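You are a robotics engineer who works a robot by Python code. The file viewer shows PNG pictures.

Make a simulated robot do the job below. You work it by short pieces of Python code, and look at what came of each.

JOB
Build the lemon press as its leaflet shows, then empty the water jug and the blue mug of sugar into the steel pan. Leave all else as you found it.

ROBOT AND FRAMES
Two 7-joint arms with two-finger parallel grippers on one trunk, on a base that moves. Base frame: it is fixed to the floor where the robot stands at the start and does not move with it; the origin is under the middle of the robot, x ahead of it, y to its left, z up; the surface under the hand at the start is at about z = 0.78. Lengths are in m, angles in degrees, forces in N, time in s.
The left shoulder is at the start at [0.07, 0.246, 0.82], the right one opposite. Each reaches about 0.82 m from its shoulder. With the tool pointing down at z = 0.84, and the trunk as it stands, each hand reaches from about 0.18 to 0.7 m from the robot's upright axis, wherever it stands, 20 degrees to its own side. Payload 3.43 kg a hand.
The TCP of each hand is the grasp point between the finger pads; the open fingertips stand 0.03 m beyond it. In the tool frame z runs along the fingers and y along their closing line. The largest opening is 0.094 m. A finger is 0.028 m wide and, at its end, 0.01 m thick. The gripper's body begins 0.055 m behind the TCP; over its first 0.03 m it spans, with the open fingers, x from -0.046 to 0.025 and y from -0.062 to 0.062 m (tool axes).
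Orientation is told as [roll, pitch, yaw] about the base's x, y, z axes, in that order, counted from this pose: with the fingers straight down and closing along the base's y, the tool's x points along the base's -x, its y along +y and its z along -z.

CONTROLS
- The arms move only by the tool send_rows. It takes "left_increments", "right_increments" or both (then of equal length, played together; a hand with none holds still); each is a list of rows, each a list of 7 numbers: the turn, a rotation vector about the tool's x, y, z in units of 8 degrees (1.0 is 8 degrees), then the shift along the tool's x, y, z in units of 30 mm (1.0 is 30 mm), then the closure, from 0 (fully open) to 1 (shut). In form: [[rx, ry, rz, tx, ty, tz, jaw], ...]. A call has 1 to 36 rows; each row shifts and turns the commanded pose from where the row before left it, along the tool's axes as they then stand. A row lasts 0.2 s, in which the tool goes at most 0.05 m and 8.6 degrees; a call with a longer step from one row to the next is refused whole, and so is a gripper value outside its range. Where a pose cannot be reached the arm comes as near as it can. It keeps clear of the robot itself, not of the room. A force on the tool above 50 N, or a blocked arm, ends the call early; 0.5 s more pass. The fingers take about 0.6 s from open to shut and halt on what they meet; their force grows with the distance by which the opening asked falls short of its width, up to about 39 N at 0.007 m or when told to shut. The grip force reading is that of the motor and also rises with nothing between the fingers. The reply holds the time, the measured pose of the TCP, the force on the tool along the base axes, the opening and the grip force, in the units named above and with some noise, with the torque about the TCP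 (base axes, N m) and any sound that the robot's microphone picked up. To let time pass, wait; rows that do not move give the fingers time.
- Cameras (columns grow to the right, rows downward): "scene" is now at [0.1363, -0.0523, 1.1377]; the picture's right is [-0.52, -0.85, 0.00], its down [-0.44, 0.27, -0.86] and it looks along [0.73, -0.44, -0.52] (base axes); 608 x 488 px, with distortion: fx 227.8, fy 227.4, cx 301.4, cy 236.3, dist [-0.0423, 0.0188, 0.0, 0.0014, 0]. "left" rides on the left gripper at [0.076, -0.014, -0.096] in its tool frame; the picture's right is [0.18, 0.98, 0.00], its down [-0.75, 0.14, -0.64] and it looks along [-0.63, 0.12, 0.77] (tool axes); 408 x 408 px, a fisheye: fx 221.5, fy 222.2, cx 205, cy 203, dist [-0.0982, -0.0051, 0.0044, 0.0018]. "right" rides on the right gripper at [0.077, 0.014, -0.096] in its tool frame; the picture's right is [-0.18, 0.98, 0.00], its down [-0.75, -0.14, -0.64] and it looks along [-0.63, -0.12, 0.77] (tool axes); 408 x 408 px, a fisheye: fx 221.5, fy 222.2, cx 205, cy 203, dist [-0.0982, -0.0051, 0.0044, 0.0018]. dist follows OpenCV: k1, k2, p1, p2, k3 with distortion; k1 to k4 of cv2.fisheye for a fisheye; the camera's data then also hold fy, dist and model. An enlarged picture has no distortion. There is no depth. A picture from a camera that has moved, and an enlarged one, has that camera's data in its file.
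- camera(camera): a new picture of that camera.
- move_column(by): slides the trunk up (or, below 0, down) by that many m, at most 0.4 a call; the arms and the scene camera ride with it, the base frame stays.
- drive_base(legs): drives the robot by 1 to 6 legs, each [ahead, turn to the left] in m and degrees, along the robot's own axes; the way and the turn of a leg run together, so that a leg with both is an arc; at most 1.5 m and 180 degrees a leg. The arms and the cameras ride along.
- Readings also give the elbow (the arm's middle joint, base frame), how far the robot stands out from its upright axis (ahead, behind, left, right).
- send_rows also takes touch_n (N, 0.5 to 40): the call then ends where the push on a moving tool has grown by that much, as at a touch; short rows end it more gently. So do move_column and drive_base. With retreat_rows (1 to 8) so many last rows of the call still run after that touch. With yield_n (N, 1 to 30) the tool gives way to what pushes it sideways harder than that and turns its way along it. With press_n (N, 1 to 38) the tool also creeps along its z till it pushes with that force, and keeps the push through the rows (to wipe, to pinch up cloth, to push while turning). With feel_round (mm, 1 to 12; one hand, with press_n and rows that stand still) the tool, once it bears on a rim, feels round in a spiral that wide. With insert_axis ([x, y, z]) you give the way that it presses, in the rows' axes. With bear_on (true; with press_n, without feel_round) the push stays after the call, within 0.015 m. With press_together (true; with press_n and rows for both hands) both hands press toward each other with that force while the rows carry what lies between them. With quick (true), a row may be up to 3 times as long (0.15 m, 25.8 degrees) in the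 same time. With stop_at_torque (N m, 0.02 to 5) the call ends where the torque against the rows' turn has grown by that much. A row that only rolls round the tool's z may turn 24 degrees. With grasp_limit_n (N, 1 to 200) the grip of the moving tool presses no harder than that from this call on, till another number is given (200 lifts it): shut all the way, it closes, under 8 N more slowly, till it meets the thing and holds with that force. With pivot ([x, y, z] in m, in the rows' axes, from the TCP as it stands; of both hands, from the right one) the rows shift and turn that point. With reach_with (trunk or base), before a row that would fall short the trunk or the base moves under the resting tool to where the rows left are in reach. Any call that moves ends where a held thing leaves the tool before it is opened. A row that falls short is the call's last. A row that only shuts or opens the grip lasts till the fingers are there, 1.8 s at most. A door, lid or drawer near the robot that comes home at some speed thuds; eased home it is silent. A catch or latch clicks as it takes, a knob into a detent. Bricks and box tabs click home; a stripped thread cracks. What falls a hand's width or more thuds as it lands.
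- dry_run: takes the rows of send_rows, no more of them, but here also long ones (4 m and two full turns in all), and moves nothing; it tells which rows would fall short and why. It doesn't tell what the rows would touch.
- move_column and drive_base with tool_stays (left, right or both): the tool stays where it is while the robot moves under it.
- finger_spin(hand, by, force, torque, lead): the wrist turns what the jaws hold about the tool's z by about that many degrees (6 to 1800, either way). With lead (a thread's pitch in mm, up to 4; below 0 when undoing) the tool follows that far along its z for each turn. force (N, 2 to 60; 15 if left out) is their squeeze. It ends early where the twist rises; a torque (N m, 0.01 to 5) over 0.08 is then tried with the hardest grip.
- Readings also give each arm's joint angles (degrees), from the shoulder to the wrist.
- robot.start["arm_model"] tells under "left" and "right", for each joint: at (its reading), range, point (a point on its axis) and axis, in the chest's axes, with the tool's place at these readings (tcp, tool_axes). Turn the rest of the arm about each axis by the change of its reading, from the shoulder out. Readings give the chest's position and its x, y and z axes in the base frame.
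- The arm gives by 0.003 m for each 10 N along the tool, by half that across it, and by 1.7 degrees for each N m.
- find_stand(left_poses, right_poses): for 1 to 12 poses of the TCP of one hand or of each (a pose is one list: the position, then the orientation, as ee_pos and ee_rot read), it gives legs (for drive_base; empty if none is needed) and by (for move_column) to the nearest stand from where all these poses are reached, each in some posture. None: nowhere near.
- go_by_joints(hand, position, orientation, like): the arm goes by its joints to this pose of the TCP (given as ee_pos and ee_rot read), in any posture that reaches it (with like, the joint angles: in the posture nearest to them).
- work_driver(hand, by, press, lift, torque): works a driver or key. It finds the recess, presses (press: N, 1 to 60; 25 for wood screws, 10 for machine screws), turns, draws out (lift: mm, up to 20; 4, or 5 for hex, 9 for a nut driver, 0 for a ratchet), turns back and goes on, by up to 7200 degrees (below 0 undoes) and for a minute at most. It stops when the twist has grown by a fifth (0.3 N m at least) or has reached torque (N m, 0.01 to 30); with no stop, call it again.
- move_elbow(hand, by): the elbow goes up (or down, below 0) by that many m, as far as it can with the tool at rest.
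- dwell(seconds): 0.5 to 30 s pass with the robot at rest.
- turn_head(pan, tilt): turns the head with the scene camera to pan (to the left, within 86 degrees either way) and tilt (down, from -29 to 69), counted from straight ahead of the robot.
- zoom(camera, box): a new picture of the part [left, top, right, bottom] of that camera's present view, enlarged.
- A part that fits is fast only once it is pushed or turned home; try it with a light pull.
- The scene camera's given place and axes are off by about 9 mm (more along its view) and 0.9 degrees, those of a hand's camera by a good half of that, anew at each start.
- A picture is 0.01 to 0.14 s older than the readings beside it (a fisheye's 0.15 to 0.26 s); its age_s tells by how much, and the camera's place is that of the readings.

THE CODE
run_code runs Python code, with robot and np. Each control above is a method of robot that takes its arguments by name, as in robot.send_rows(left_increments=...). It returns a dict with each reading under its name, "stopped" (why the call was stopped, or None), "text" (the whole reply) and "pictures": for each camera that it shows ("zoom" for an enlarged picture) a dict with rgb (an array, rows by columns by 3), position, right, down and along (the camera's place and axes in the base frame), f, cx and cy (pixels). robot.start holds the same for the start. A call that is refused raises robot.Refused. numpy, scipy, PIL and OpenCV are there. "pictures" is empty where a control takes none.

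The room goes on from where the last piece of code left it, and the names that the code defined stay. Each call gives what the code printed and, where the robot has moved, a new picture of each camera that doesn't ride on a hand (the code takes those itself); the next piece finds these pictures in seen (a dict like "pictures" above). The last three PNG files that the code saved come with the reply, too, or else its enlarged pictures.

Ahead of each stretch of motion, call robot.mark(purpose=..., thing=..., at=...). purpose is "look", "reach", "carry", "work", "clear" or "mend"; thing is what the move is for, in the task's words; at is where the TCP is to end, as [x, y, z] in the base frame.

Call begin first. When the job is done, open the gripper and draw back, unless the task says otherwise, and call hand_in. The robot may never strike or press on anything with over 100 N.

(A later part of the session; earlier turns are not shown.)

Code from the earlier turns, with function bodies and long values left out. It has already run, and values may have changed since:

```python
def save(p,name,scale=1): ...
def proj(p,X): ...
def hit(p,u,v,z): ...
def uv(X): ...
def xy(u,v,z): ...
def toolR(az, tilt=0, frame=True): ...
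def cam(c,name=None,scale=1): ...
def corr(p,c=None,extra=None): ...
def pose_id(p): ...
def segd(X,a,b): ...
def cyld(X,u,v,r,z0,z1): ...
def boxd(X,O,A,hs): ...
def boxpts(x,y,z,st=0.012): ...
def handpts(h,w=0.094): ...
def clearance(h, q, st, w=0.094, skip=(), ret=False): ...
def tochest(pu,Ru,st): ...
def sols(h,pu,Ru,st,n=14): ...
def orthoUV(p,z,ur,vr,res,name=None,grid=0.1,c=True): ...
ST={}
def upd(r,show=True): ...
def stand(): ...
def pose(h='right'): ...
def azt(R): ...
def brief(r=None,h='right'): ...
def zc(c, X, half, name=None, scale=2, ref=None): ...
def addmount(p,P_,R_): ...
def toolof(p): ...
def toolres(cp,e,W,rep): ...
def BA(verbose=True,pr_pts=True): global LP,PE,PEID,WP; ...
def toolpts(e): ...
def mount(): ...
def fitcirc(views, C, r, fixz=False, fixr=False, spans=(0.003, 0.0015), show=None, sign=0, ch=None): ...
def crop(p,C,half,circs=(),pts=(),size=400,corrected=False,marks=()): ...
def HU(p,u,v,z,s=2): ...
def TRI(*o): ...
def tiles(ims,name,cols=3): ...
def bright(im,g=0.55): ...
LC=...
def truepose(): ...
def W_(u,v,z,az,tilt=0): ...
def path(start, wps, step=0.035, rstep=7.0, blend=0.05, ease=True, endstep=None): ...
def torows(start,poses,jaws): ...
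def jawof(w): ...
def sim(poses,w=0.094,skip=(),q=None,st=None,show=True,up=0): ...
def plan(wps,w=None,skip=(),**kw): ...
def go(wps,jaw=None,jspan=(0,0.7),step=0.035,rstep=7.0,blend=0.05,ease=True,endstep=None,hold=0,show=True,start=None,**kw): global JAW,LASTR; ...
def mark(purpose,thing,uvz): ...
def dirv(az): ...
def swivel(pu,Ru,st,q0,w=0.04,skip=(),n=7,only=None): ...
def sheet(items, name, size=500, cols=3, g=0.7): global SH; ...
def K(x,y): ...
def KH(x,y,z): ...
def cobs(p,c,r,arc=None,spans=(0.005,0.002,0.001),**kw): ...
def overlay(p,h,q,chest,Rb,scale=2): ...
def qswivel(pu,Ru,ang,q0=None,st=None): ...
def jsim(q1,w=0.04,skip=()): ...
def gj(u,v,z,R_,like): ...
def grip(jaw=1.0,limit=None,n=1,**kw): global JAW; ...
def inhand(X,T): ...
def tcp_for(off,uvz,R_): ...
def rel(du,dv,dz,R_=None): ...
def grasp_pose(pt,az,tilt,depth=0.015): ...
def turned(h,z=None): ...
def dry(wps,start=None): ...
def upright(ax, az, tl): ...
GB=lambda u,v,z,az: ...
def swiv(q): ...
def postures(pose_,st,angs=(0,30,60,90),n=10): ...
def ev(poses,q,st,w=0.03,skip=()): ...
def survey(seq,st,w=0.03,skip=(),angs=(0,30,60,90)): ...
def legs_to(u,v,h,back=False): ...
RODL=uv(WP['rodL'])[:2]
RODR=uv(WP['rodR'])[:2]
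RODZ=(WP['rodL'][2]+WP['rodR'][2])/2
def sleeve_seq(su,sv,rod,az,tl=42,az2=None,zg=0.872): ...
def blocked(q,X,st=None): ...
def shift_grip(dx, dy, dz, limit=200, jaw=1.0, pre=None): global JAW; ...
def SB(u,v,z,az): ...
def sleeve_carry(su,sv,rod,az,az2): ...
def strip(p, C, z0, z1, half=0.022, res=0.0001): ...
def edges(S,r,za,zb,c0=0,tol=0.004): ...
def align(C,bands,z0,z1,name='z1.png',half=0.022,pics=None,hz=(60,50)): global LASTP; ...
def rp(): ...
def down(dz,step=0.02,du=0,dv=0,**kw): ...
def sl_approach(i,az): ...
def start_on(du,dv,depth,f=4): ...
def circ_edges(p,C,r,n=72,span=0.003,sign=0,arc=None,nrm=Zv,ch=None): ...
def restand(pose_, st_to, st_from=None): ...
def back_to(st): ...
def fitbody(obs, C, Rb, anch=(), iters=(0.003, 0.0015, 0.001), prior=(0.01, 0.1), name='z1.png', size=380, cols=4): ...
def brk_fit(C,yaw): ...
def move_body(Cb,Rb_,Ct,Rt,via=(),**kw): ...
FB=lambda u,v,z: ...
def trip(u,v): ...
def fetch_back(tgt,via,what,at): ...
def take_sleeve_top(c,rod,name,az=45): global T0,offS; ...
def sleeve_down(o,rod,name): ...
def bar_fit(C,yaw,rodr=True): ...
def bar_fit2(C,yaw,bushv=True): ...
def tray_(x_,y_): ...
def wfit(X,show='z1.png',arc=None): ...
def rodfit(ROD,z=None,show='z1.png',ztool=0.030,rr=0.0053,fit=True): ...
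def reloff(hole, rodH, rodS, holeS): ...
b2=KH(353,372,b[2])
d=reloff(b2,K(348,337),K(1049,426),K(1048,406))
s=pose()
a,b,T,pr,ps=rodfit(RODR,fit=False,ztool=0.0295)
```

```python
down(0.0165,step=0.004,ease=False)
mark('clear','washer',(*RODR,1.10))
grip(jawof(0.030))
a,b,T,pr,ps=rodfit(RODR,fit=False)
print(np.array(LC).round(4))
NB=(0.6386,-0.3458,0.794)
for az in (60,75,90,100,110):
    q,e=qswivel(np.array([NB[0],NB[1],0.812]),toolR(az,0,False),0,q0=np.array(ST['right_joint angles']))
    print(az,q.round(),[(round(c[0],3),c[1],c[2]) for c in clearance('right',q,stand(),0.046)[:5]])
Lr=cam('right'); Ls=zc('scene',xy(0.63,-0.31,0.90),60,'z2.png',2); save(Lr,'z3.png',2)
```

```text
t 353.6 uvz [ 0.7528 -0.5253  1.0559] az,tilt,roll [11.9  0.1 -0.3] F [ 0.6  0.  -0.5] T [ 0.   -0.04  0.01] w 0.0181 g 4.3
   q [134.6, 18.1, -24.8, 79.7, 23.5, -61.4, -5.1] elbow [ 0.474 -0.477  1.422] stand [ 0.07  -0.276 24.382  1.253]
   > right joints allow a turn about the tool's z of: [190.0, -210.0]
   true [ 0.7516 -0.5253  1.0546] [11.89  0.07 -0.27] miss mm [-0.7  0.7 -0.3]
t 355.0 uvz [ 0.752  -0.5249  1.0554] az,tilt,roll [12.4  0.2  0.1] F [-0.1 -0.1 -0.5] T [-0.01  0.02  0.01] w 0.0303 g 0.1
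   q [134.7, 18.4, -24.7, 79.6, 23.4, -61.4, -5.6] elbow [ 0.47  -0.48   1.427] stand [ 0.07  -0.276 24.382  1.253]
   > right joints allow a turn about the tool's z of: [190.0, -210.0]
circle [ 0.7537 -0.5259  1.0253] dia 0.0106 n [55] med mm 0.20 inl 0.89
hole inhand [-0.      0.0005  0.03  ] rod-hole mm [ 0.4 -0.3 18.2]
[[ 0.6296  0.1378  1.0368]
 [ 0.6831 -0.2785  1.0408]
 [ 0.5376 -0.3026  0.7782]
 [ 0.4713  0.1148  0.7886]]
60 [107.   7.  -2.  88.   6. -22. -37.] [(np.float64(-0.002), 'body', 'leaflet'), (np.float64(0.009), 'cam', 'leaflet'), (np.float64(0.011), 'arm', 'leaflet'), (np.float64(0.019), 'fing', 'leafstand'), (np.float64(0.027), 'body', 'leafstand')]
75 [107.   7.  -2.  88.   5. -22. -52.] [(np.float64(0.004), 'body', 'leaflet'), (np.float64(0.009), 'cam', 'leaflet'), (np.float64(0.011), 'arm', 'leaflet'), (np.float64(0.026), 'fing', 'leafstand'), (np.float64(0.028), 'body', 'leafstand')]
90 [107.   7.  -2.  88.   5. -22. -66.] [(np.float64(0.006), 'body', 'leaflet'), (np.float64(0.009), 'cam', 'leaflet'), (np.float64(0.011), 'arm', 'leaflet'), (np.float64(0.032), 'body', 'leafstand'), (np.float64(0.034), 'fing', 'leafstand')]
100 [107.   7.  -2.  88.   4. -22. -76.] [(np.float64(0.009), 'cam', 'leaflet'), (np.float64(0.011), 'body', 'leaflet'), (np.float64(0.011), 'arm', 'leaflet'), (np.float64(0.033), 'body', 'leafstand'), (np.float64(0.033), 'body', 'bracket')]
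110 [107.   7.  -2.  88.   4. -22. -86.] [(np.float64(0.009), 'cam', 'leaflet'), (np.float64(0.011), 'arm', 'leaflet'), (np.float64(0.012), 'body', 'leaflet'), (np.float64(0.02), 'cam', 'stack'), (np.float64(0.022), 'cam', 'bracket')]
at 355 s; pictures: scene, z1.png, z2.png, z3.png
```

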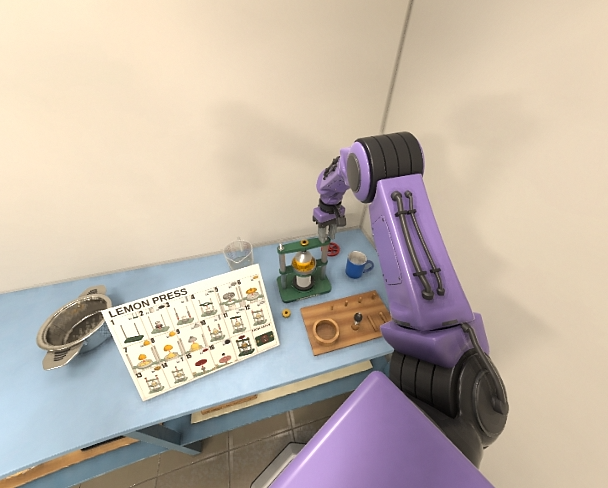

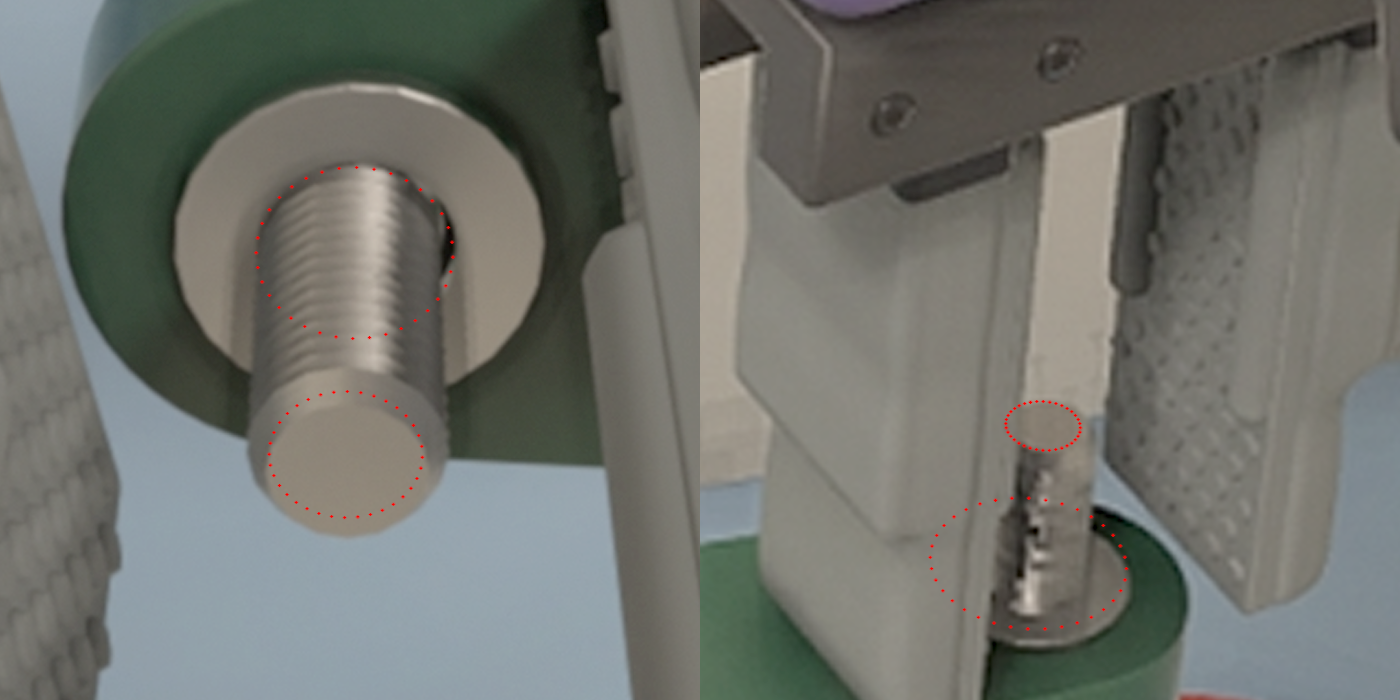

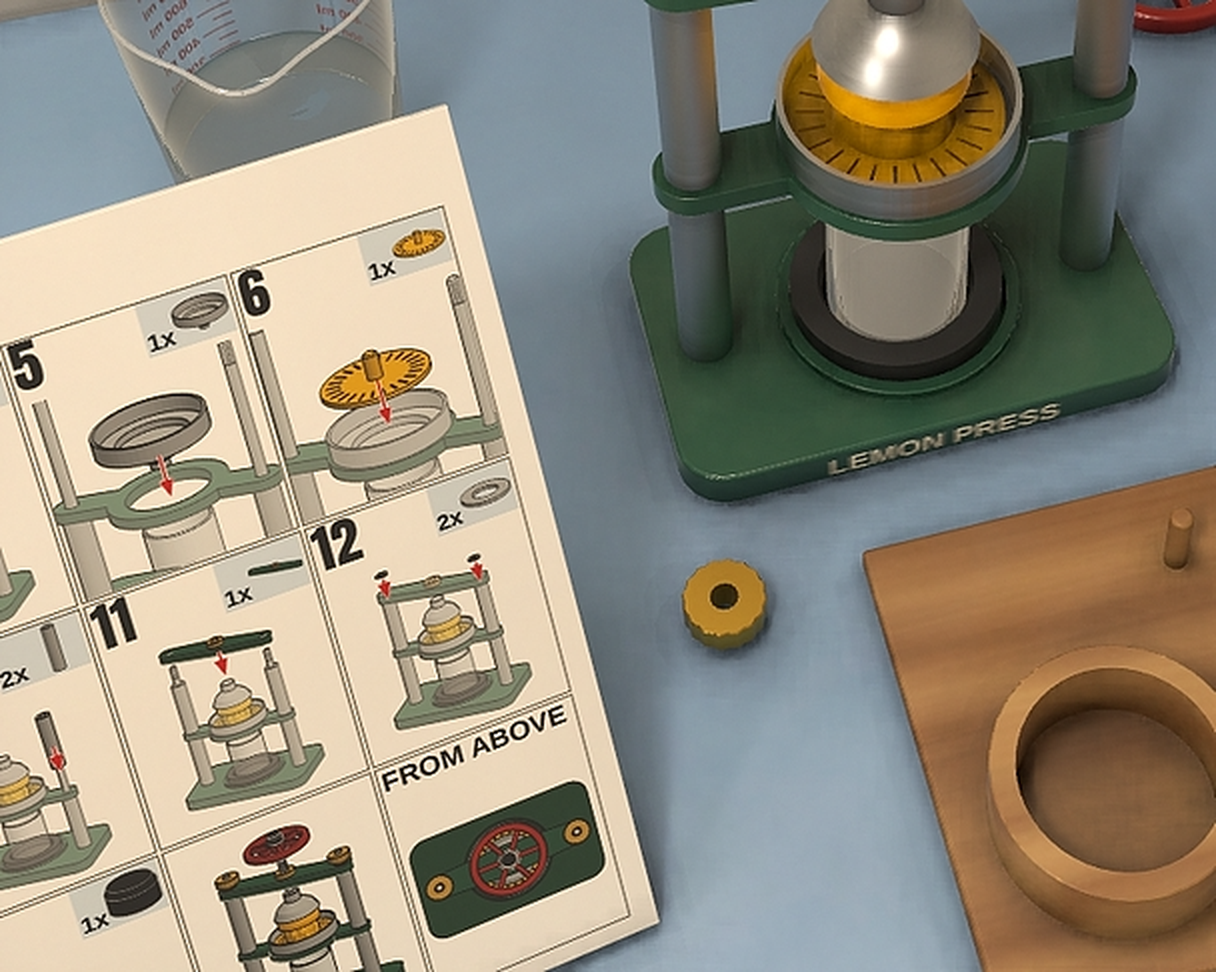

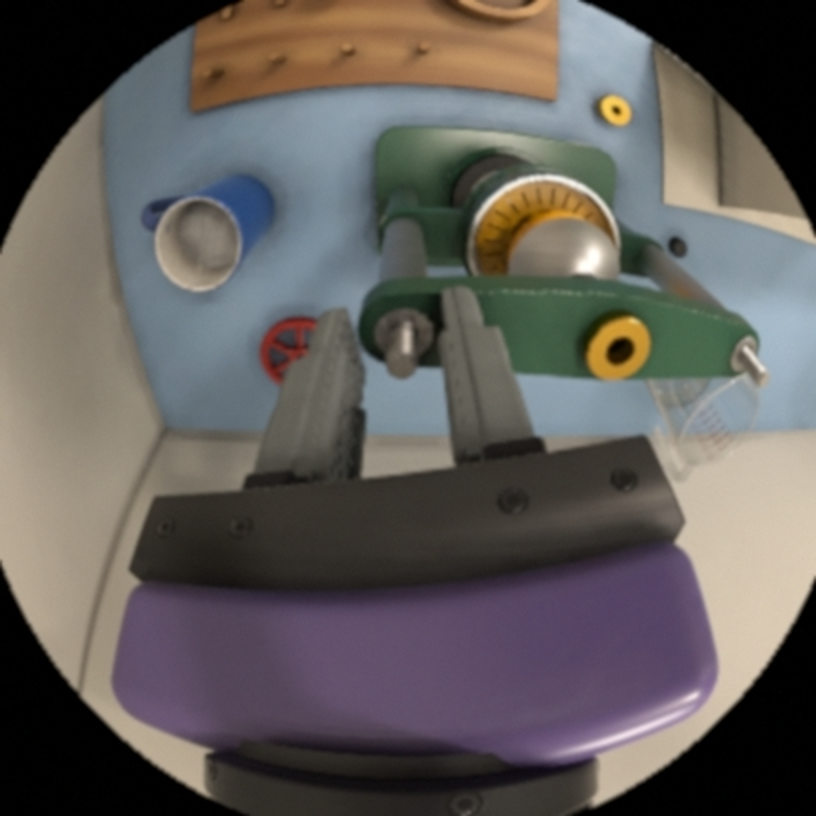

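```python
s=pose()
w=[(s[0]+[0,0,0.045],s[1]),W_(0.64,-0.45,1.085,65),W_(0.627,-0.39,0.97,97),W_(0.634,-0.372,0.85,99)]
q=plan(w,w=0.04,skip=('rodR',),blend=0.035)
sim(path(w[-1],[W_(NB[0],NB[1],0.835,99),W_(NB[0],NB[1],0.812,99)]),0.046,q=q)
```

```text
sim n 19 err 0.000 q [115.  15.   0.  96. -14. -23. -64.] elbow [ 0.508 -0.431  1.346] [('fing-bar', 0.012, 0), ('body-stack', 0.028, 16), ('body-bracket', 0.029, 18), ('fing-slR', 0.035, 0)]
dry: every row is in reach
sim n 4 err 0.000 q [107.  12.   3.  88. -13. -23. -62.] elbow [ 0.514 -0.41   1.307] [('cam-leaflet', 0.009, 3), ('body-leaflet', 0.01, 2), ('arm-leaflet', 0.011, 3), ('body-bracket', 0.033, 2)]
at 355 s; pictures: scene
```

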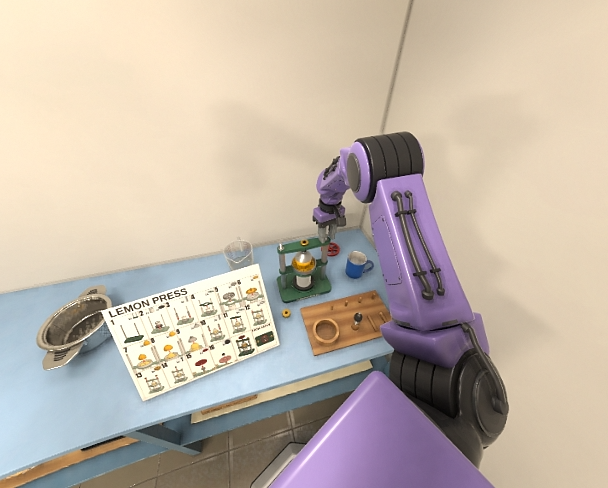

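```python
mark('reach','knurled nut',(NB[0],NB[1],0.812))
go(w,jaw=jawof(0.046),jspan=(0.3,0.8),blend=0.035,step=0.04,endstep=0.005,hold=1)
nr=zc('right',xy(*NB),45); ns=zc('scene',xy(*NB),38); T=truepose()
a,rh=fitcirc([nr],NB,0.005,fixz=True,spans=(0.003,0.0015,0.001))
print(inhand(xy(*a),T))
sheet([(nr,NB,0.03,[(*a,rh),(*a,0.016)]),(ns,NB,0.04,[(*a,rh),(*a,0.016)])],'z1.png',size=700,cols=2)
Ls=zc('scene',xy(0.63,-0.33,0.95),60,'z2.png',2); cam('right','z3.png',2)
```

```text
t 359.4 uvz [ 0.6328 -0.3715  0.8487] az,tilt,roll [98.8  0.3  0.4] F [ 0.4 -1.  -0.6] T [ 0.01  0.01 -0.03] w 0.0464 g 0.0
   q [115.0, 15.2, 0.5, 95.8, -14.0, -22.8, -63.6] elbow [ 0.508 -0.436  1.344] stand [ 0.07  -0.279 24.382  1.254]
   > right joints allow a turn about the tool's z of: [290.0, -150.0]
   true [ 0.6345 -0.3715  0.8491] [98.76  0.28  0.36] miss mm [ 0.5  0.5 -0.9]
circle [ 0.64   -0.3454  0.794 ] dia 0.0105 n [72] med mm 0.06 inl 1.00
[-0.0247 -0.0098  0.0552]
at 359 s; pictures: scene, z1.png, z2.png, z3.png
```

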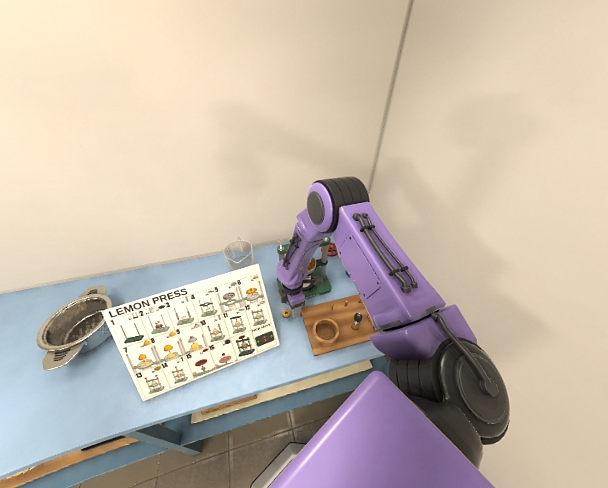

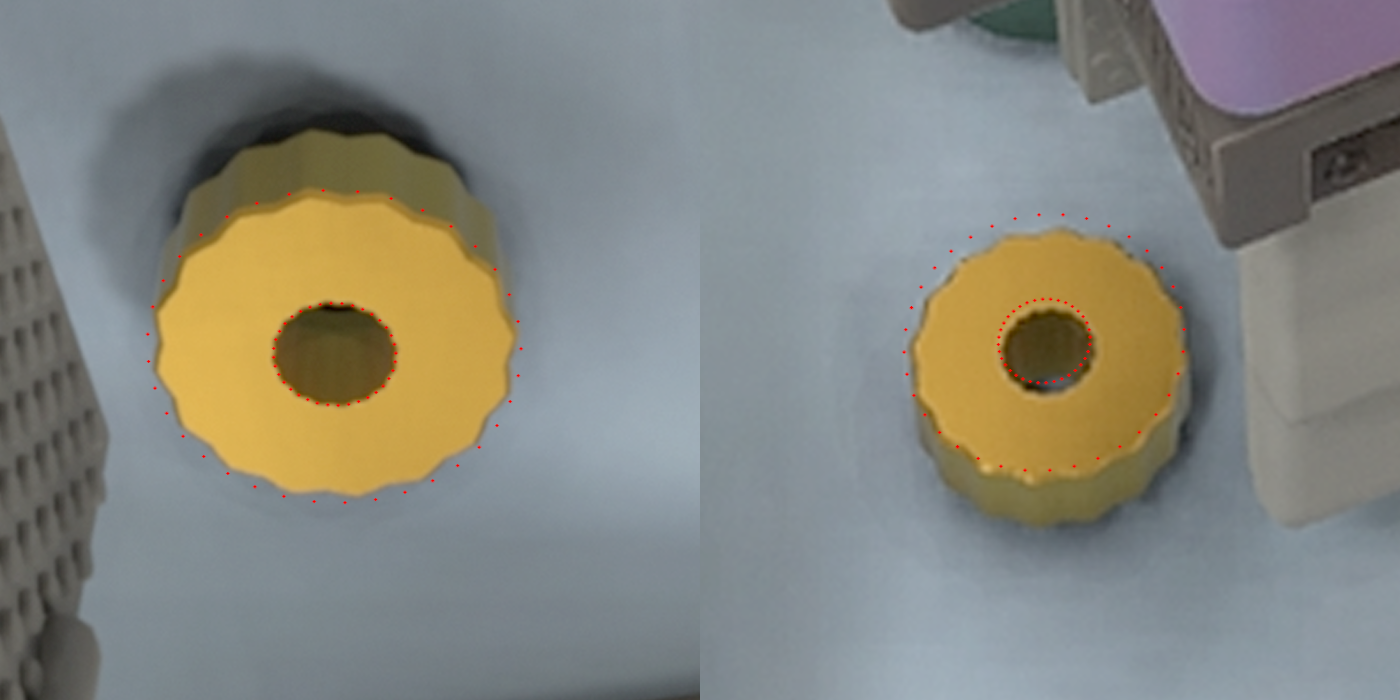

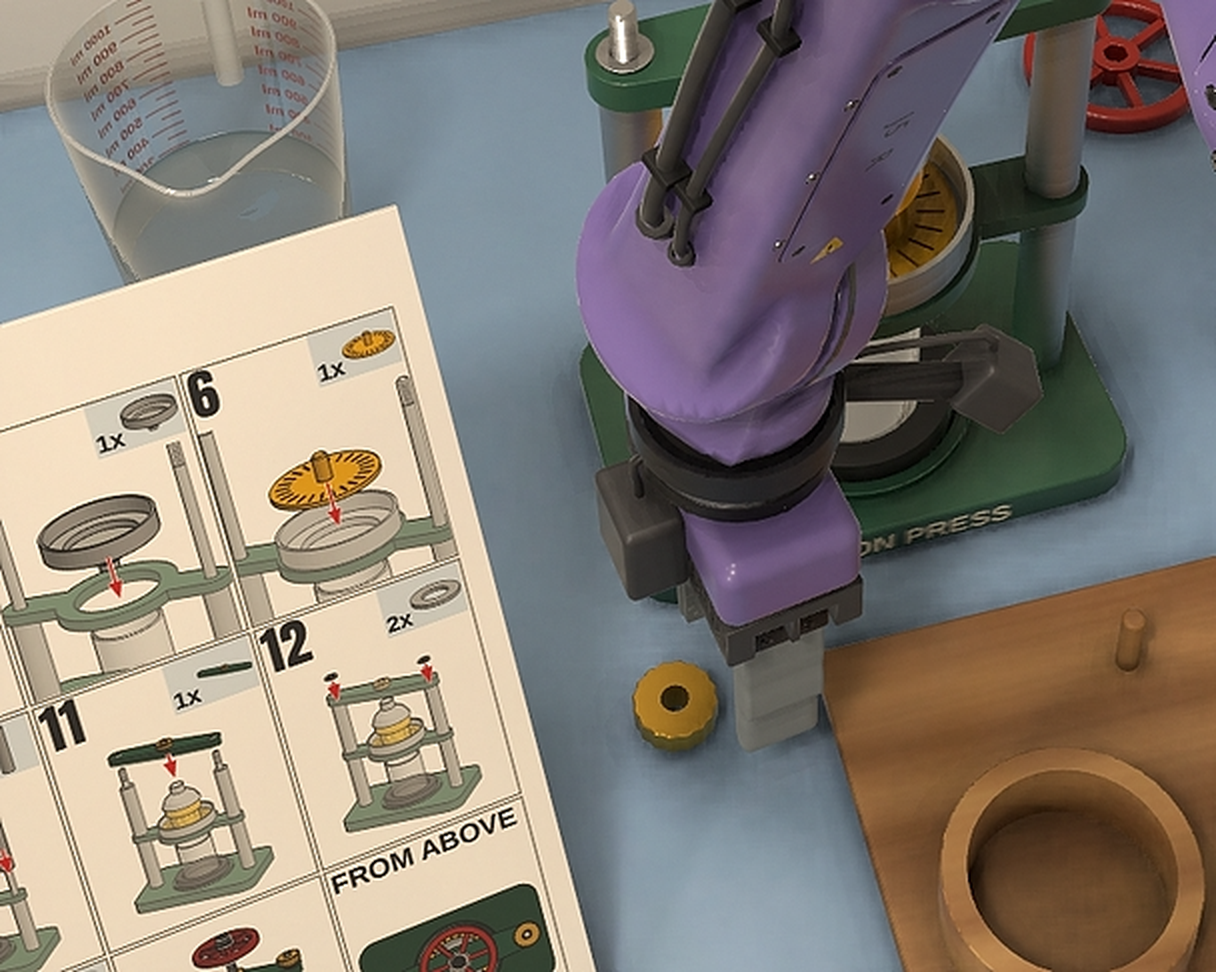

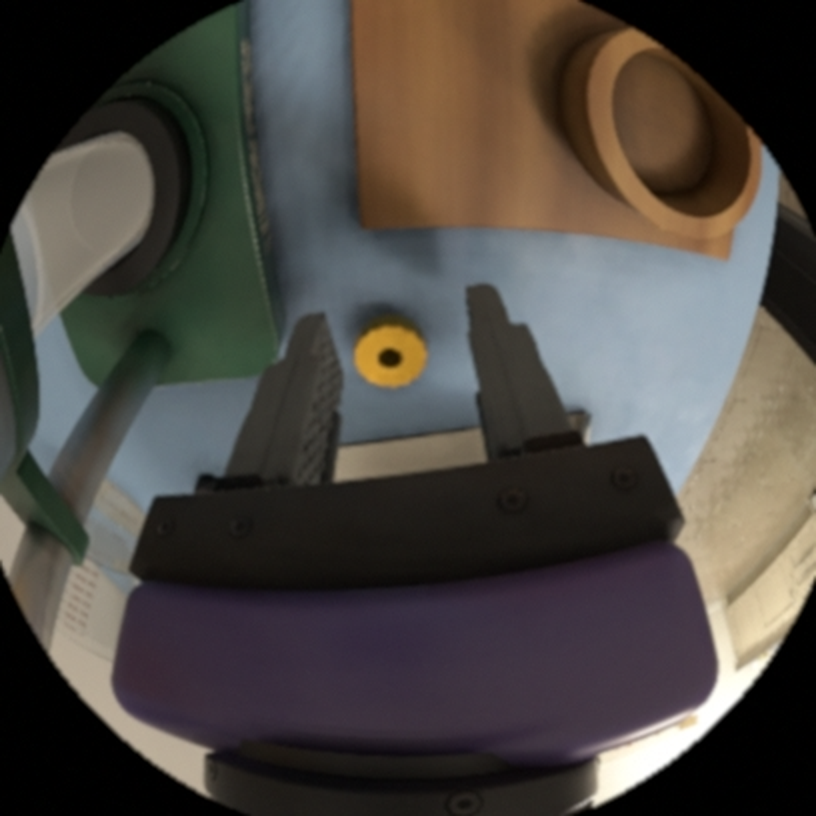

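```python
NB=(0.6392,-0.3456,0.7935)
go([W_(NB[0],NB[1],0.829,99),W_(NB[0],NB[1],0.814,99)],step=0.012,blend=0.01,endstep=0.003,hold=1)
def nutfit(X,show='z1.png',rh=0.00525):
    nr=zc('right',xy(*X),45); ns=zc('scene',xy(*X),38); T=truepose()
    a,_=fitcirc([nr],X,rh,fixz=True,fixr=True,spans=(0.003,0.0015)); a,_=fitcirc([nr],a,rh,fixr=True,spans=(0.001,0.0008))
    print('inhand',inhand(xy(*a),T).round(4))
    sheet([(nr,a,0.03,[(*a,rh),(*a,0.0155)]),(ns,a,0.05,[(*a,rh),(*a,0.0155)])],show,size=700,cols=2)
    return a,T,nr,ns
a,T,nr,ns=nutfit(NB)
```

```text
t 361.2 uvz [ 0.6367 -0.343   0.8165] az,tilt,roll [99.3  0.1 -0.2] F [-0.3  0.6 -0.3] T [-0.03 -0.    0.01] w 0.0464 g 0.0
   q [107.6, 11.5, 2.9, 88.7, -13.2, -22.3, -61.6] elbow [ 0.513 -0.41   1.308] stand [ 0.07  -0.279 24.382  1.254]
   > right joints allow a turn about the tool's z of: [290.0, -150.0]
   true [ 0.6378 -0.3446  0.8162] [99.35  0.05 -0.19] miss mm [-1.4  1.   2.2]
circle [ 0.6402 -0.3445  0.7935] dia 0.0105 n [72] med mm 0.10 inl 1.00
circle [ 0.64   -0.3462  0.7961] dia 0.0105 n [72] med mm 0.06 inl 1.00
inhand [ 0.0019 -0.0019  0.0201]
at 361 s; pictures: scene, z1.png
```

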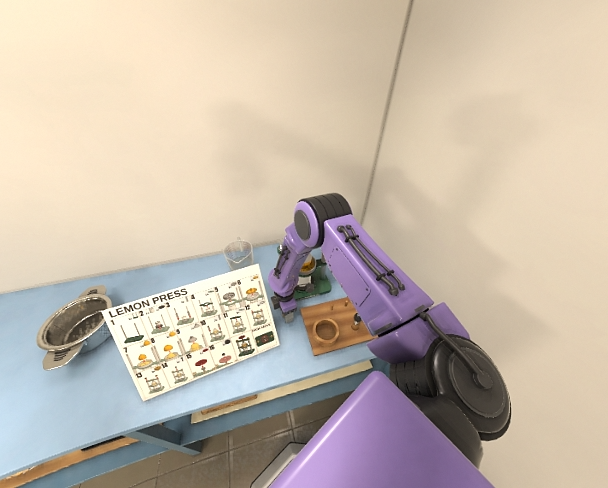

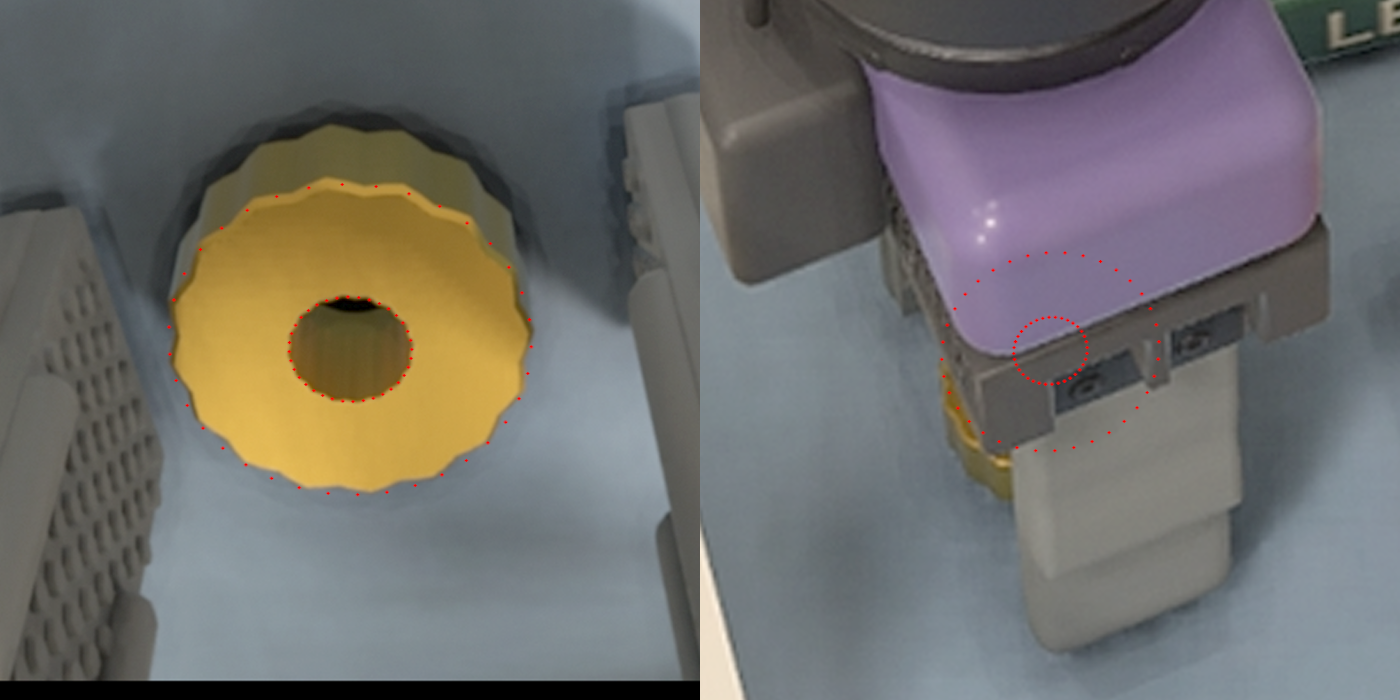

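```python
shift_grip(0.0005,-0.0017,0.002,limit=20)
T=truepose(); a,T,nr,ns=nutfit(uv(T[0]+T[1]@np.array([0,0,0.0205])))
print(inhand(hit(corr(nr),*proj(corr(nr),xy(*a)),0.7935),T))
```

```text
t 362.7 uvz [ 0.6381 -0.3435  0.8138] az,tilt,roll [99.3 -0.1 -0.2] F [-0.4 -0.5  0.5] T [ 0.01 -0.01  0.01] w 0.0319 g 18.7
   q [106.9, 11.5, 3.0, 87.7, -13.0, -22.9, -61.5] elbow [ 0.514 -0.409  1.308] stand [ 0.07  -0.279 24.382  1.254]
   > right joints allow a turn about the tool's z of: [290.0, -150.0]
circle [ 0.6407 -0.3438  0.7933] dia 0.0105 n [72] med mm 0.13 inl 1.00
circle [ 0.6406 -0.3458  0.7964] dia 0.0105 n [72] med mm 0.06 inl 1.00
inhand [0.0015 0.0002 0.0174]
[-0.0003 -0.0002  0.0203]
at 363 s; pictures: scene, z1.png
```

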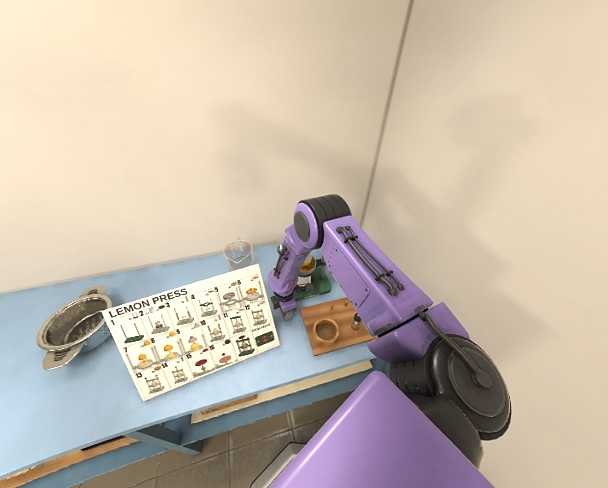

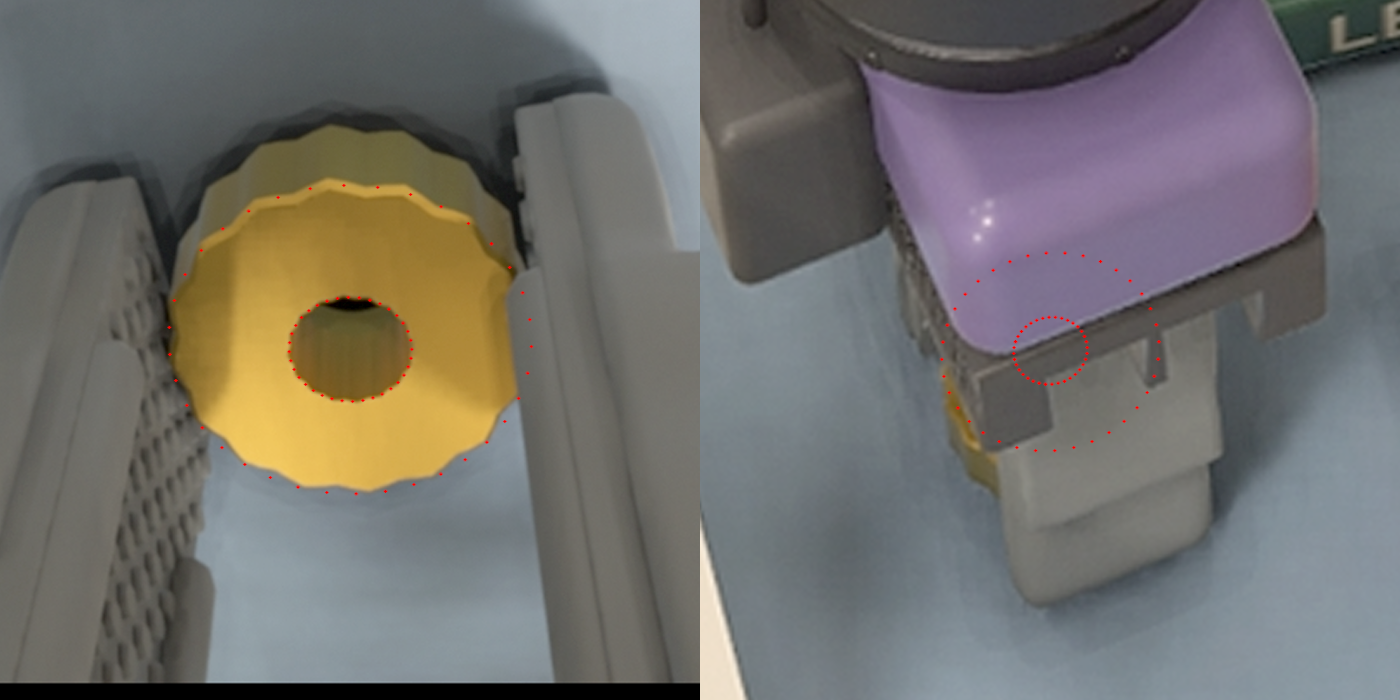

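```python
NOFF=np.array([-0.0005,0,0.0207])
mark('carry','knurled nut',(*RODL,1.075))
s=pose()
w=[(s[0]+xy(0,-0.006,0.025),s[1]),W_(0.632,-0.38,0.90,97),W_(0.635,-0.385,1.07,75),W_(0.69,-0.37,1.125,45),W_(RODL[0]-0.0005,RODL[1],1.112,35)]
plan(w,blend=0.03)
go(w,step=0.035,blend=0.03,endstep=0.005,hold=1)
def nutrod(ROD,show='z1.png'):
    T=truepose(); H=T[0]+T[1]@NOFF; z=RODZ
    pr=zc('right',(H+xy(*ROD,z))/2,40); ps=zc('scene',xy(*ROD,z+0.015),38)
    b=uv(H); bb=uv(T[0]+T[1]@(NOFF+[0,0,0.0141])); kb=uv(T[0]+T[1]@(NOFF+[0,0,0.011]))
    sheet([(pr,(b+[*ROD,z])/2,0.028,[(*ROD,z,0.00375),(*b,0.0054),(*b,0.016)]),(ps,(*ROD,z+0.015),0.04,[(*ROD,z,0.00375),(*b,0.016),(*kb,0.016)])],show,size=700,cols=2)
    return b,T,pr,ps
b,T,pr,ps=nutrod(RODL)
```

```text
sim n 16 err 0.000 q [136.   6. -11.  76.  24. -71.  -5.] elbow [ 0.45  -0.417  1.442] [('cam-leaflet', 0.012, 0), ('body-leaflet', 0.012, 0), ('arm-leaflet', 0.013, 0), ('body-stack', 0.031, 2)]
dry: every row is in reach
t 366.7 uvz [ 0.7484 -0.3635  1.1127] az,tilt,roll [34.8  0.1 -0.2] F [ 0.2  0.4 -1.3] T [-0.01  0.02 -0.01] w 0.0319 g 18.3
   q [137.1, 6.1, -11.5, 77.0, 23.2, -70.4, -5.5] elbow [ 0.448 -0.416  1.446] stand [ 0.07  -0.278 24.382  1.252]
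   > right joints allow a turn about the tool's z of: [190.0, -210.0]
   true [ 0.7499 -0.3648  1.1122] [34.9  -0.08 -0.21] miss mm [-0.3 -2.3  0.2]
at 367 s; pictures: scene, z1.png
```

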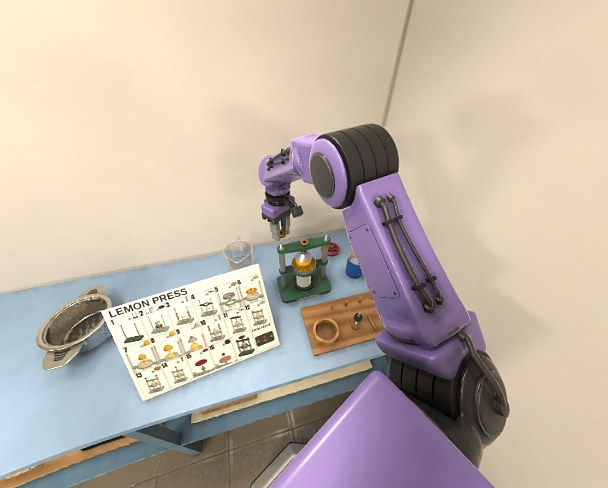

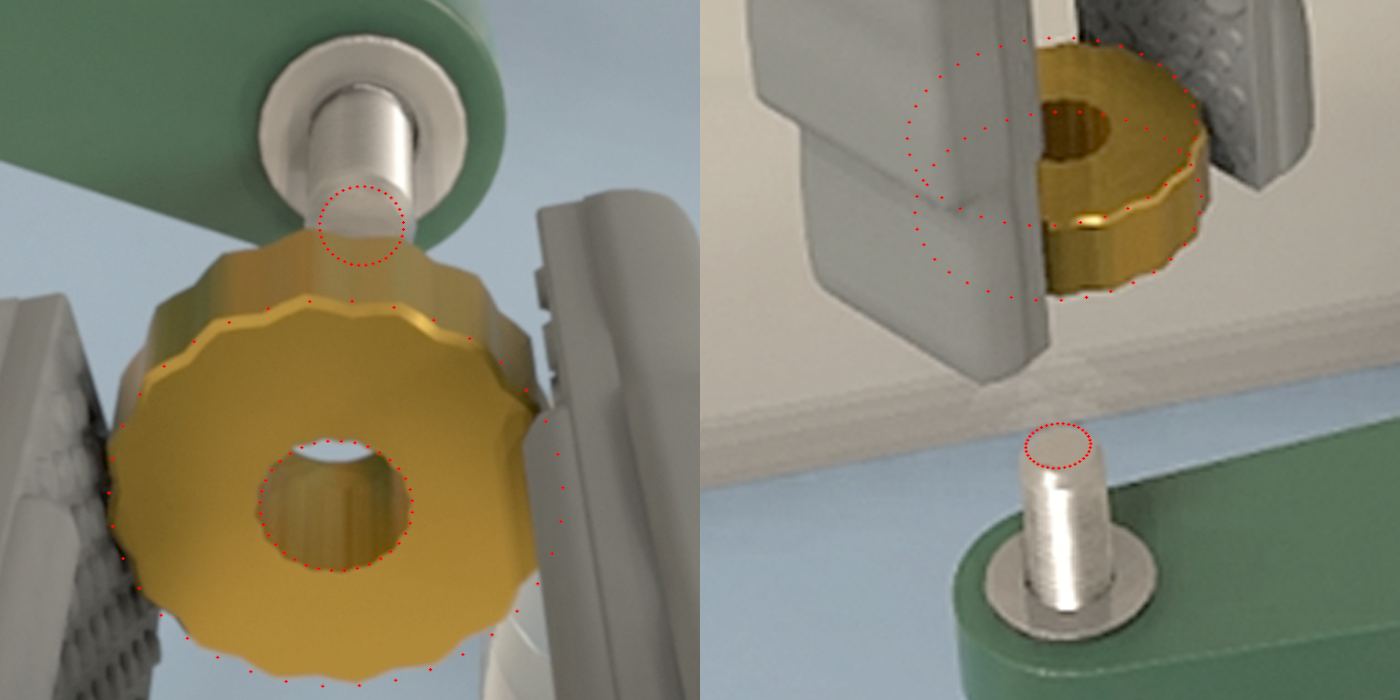

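```python
b2=KH(333,504,b[2]); print(inhand(xy(*b2),T)); print(KH(359.5,234,RODZ)-b2)
d=reloff(b2,K(359.5,234),K(1060.5,445),K(1063,131))
assert np.linalg.norm(d[:2])<0.004
down(-d[2]-0.0141-0.003,step=0.012,du=d[0],dv=d[1],endstep=0.003,hold=1)
b,T,pr,ps=nutrod(RODL)
```

```text
[-0.0003 -0.0001  0.0207]
[ 0.0012  0.0025 -0.048 ]
rel mm [  1.6   2.7 -48.9] resid px [0.5 0.2]
t 368.3 uvz [ 0.7504 -0.3596  1.0796] az,tilt,roll [34.7  0.1 -0.2] F [ 0.  -0.9  0. ] T [-0.02 -0.02  0.02] w 0.0319 g 18.3
   q [133.5, 6.2, -10.9, 77.0, 22.3, -66.0, -6.8] elbow [ 0.458 -0.412  1.432] stand [ 0.07  -0.278 24.382  1.252]
   > right joints allow a turn about the tool's z of: [200.0, -210.0]
   true [ 0.7512 -0.3605  1.0785] [34.79  0.01 -0.18] miss mm [ 1.2  0.2 -2.4]
at 368 s; pictures: scene, z1.png
```

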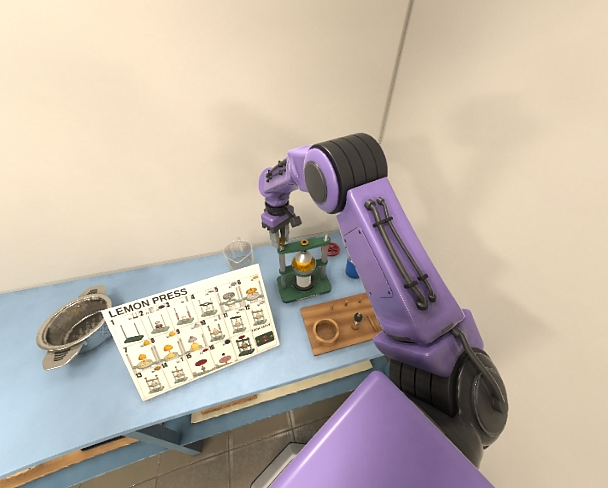

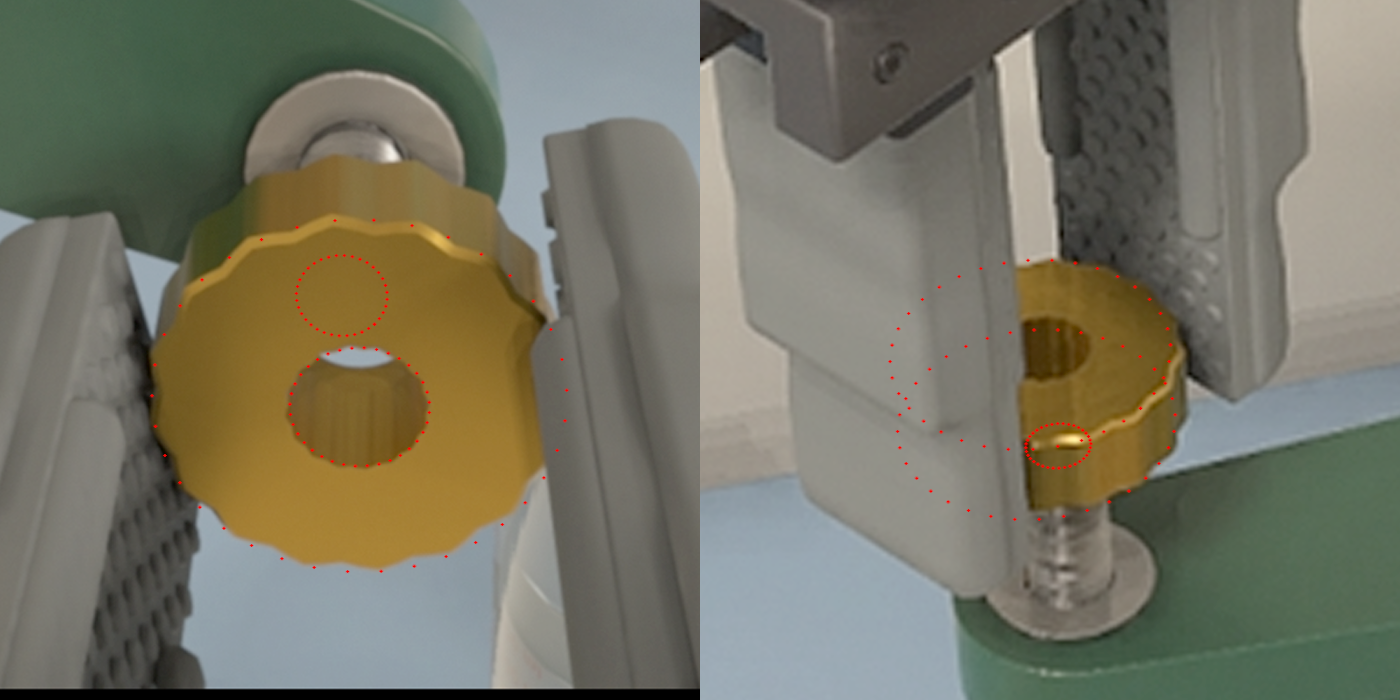

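```python
def nutwash(ROD,nutS,washS,az=35,zw=1.024):
    wc,_=fitcirc([(pr,[((az+180-80)%360,(az+180+80)%360)])],(*ROD,zw),0.01,fixr=True,fixz=True,spans=(0.003,0.0015,0.0008))
    hb,_=fitcirc([pr],b,0.0054,fixr=True,fixz=True,spans=(0.0012,0.0008))
    px=proj(corr(pr),xy(*wc)); print('fixed z',((wc-hb)*1e3).round(1),'inhand',inhand(xy(*hb),T).round(4))
    return reloff(hb,(pr,px[0],px[1]),washS,nutS)
d=nutwash(RODL,K(1043,349),K(1071.5,578))
```

```text
circle [ 0.7492 -0.362   1.024 ] dia 0.0200 n [33] med mm 0.03 inl 1.00
circle [ 0.7518 -0.3604  1.0578] dia 0.0108 n [72] med mm 0.07 inl 0.99
fixed z [ -2.6  -1.6 -33.8] inhand [-0.0006 -0.0002  0.0207]
rel mm [ -1.7  -1.3 -35.8] resid px [1.  0.5]
at 368 s; pictures: none, as the robot has not moved
```

```python
s=pose()
go([(s[0]+xy(d[0]*0.85,d[1]*0.85,-0.0002),s[1]),(s[0]+xy(d[0]*0.85,d[1]*0.85,-0.001),s[1])],step=0.0015,ease=False,blend=0,start=s,hold=1)
b,T,pr,ps=nutrod(RODL)
```

```text
t 369.0 uvz [ 0.7477 -0.3604  1.0773] az,tilt,roll [34.8  0.1 -0.2] F [ 0.4 -0.2 -0.2] T [-0.    0.01  0.01] w 0.0319 g 18.5
   q [133.8, 6.2, -11.0, 77.6, 22.1, -65.6, -7.0] elbow [ 0.459 -0.413  1.429] stand [ 0.07  -0.278 24.382  1.252]
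   > right joints allow a turn about the tool's z of: [200.0, -210.0]
   true [ 0.7502 -0.362   1.0781] [34.85  0.06 -0.27] miss mm [ 1.2 -1.4 -0.5]
at 369 s; pictures: scene, z1.png
```

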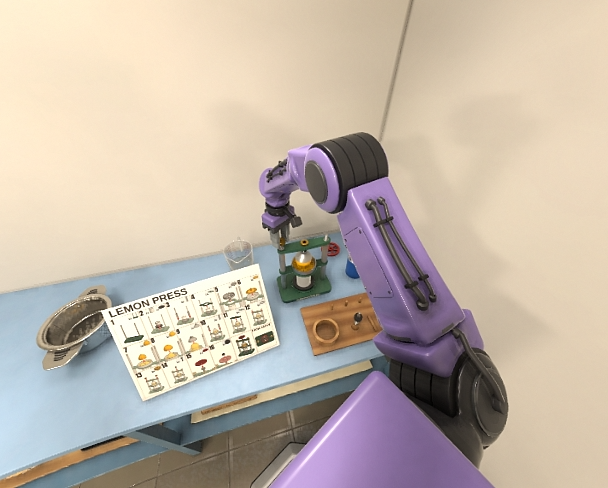

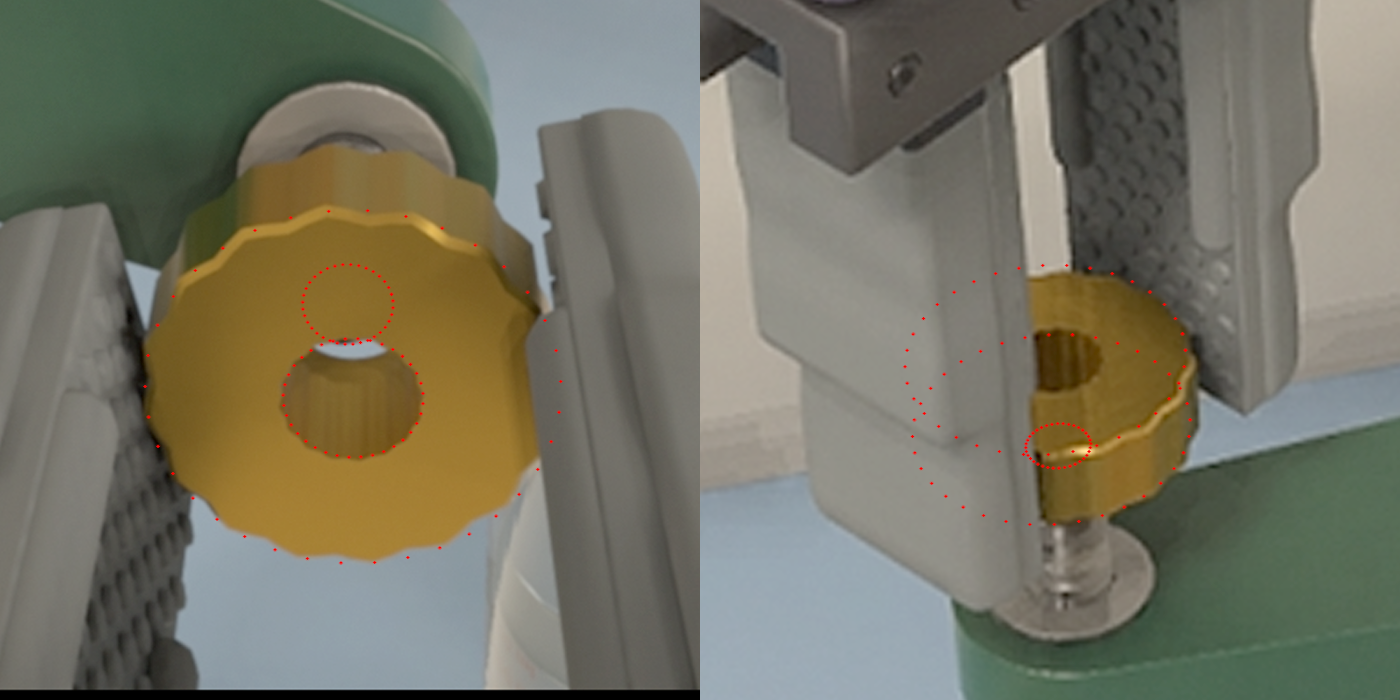

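```python
d=nutwash(RODL,K(1054,360),K(1070.5,578.5))
assert np.linalg.norm(d[:2])<0.001
mark('work','knurled nut',(*RODL,1.058))
r=robot.send_rows(right_increments=[[0,0,0,0,0,0,1.0]]*6,press_n=4); upd(r); print(r['text'][-250:])
b,T,pr,ps=nutrod(RODL)
```

```text
circle [ 0.75  -0.363  1.024] dia 0.0200 n [31] med mm 0.03 inl 1.00
circle [ 0.7509 -0.3618  1.0574] dia 0.0108 n [72] med mm 0.08 inl 0.97
fixed z [ -0.9  -1.2 -33.4] inhand [-0.0007 -0.0002  0.0207]
rel mm [  0.4  -0.7 -36.2] resid px [2. 1.]
t 370.3 uvz [ 0.7481 -0.3611  1.0776] az,tilt,roll [34.9  0.2 -0.3] F [2.7 0.6 4.2] T [-0.   -0.11  0.02] w 0.0319 g 17.7
   q [133.7, 6.2, -11.0, 77.7, 22.0, -65.1, -7.2] elbow [ 0.456 -0.414  1.431] stand [ 0.07  -0.278 24.382  1.252]
   > right joints allow a turn about the tool's z of: [200.0, -210.0]
0.007]
robot x, y, heading: [-0.0362, -0.2843, 3.7]
stands out: [0.633, 0.272, 0.445, 0.407]
chest position: [-0.0342, -0.2848, 1.2517]
chest axes: [[0.9983, 0.059, -0.0001], [-0.059, 0.9983, 0.0], [0.0001, 0.0001, 1.0]]
head pan, tilt: [-39.9, 41.9]
at 370 s; pictures: scene, z1.png
```

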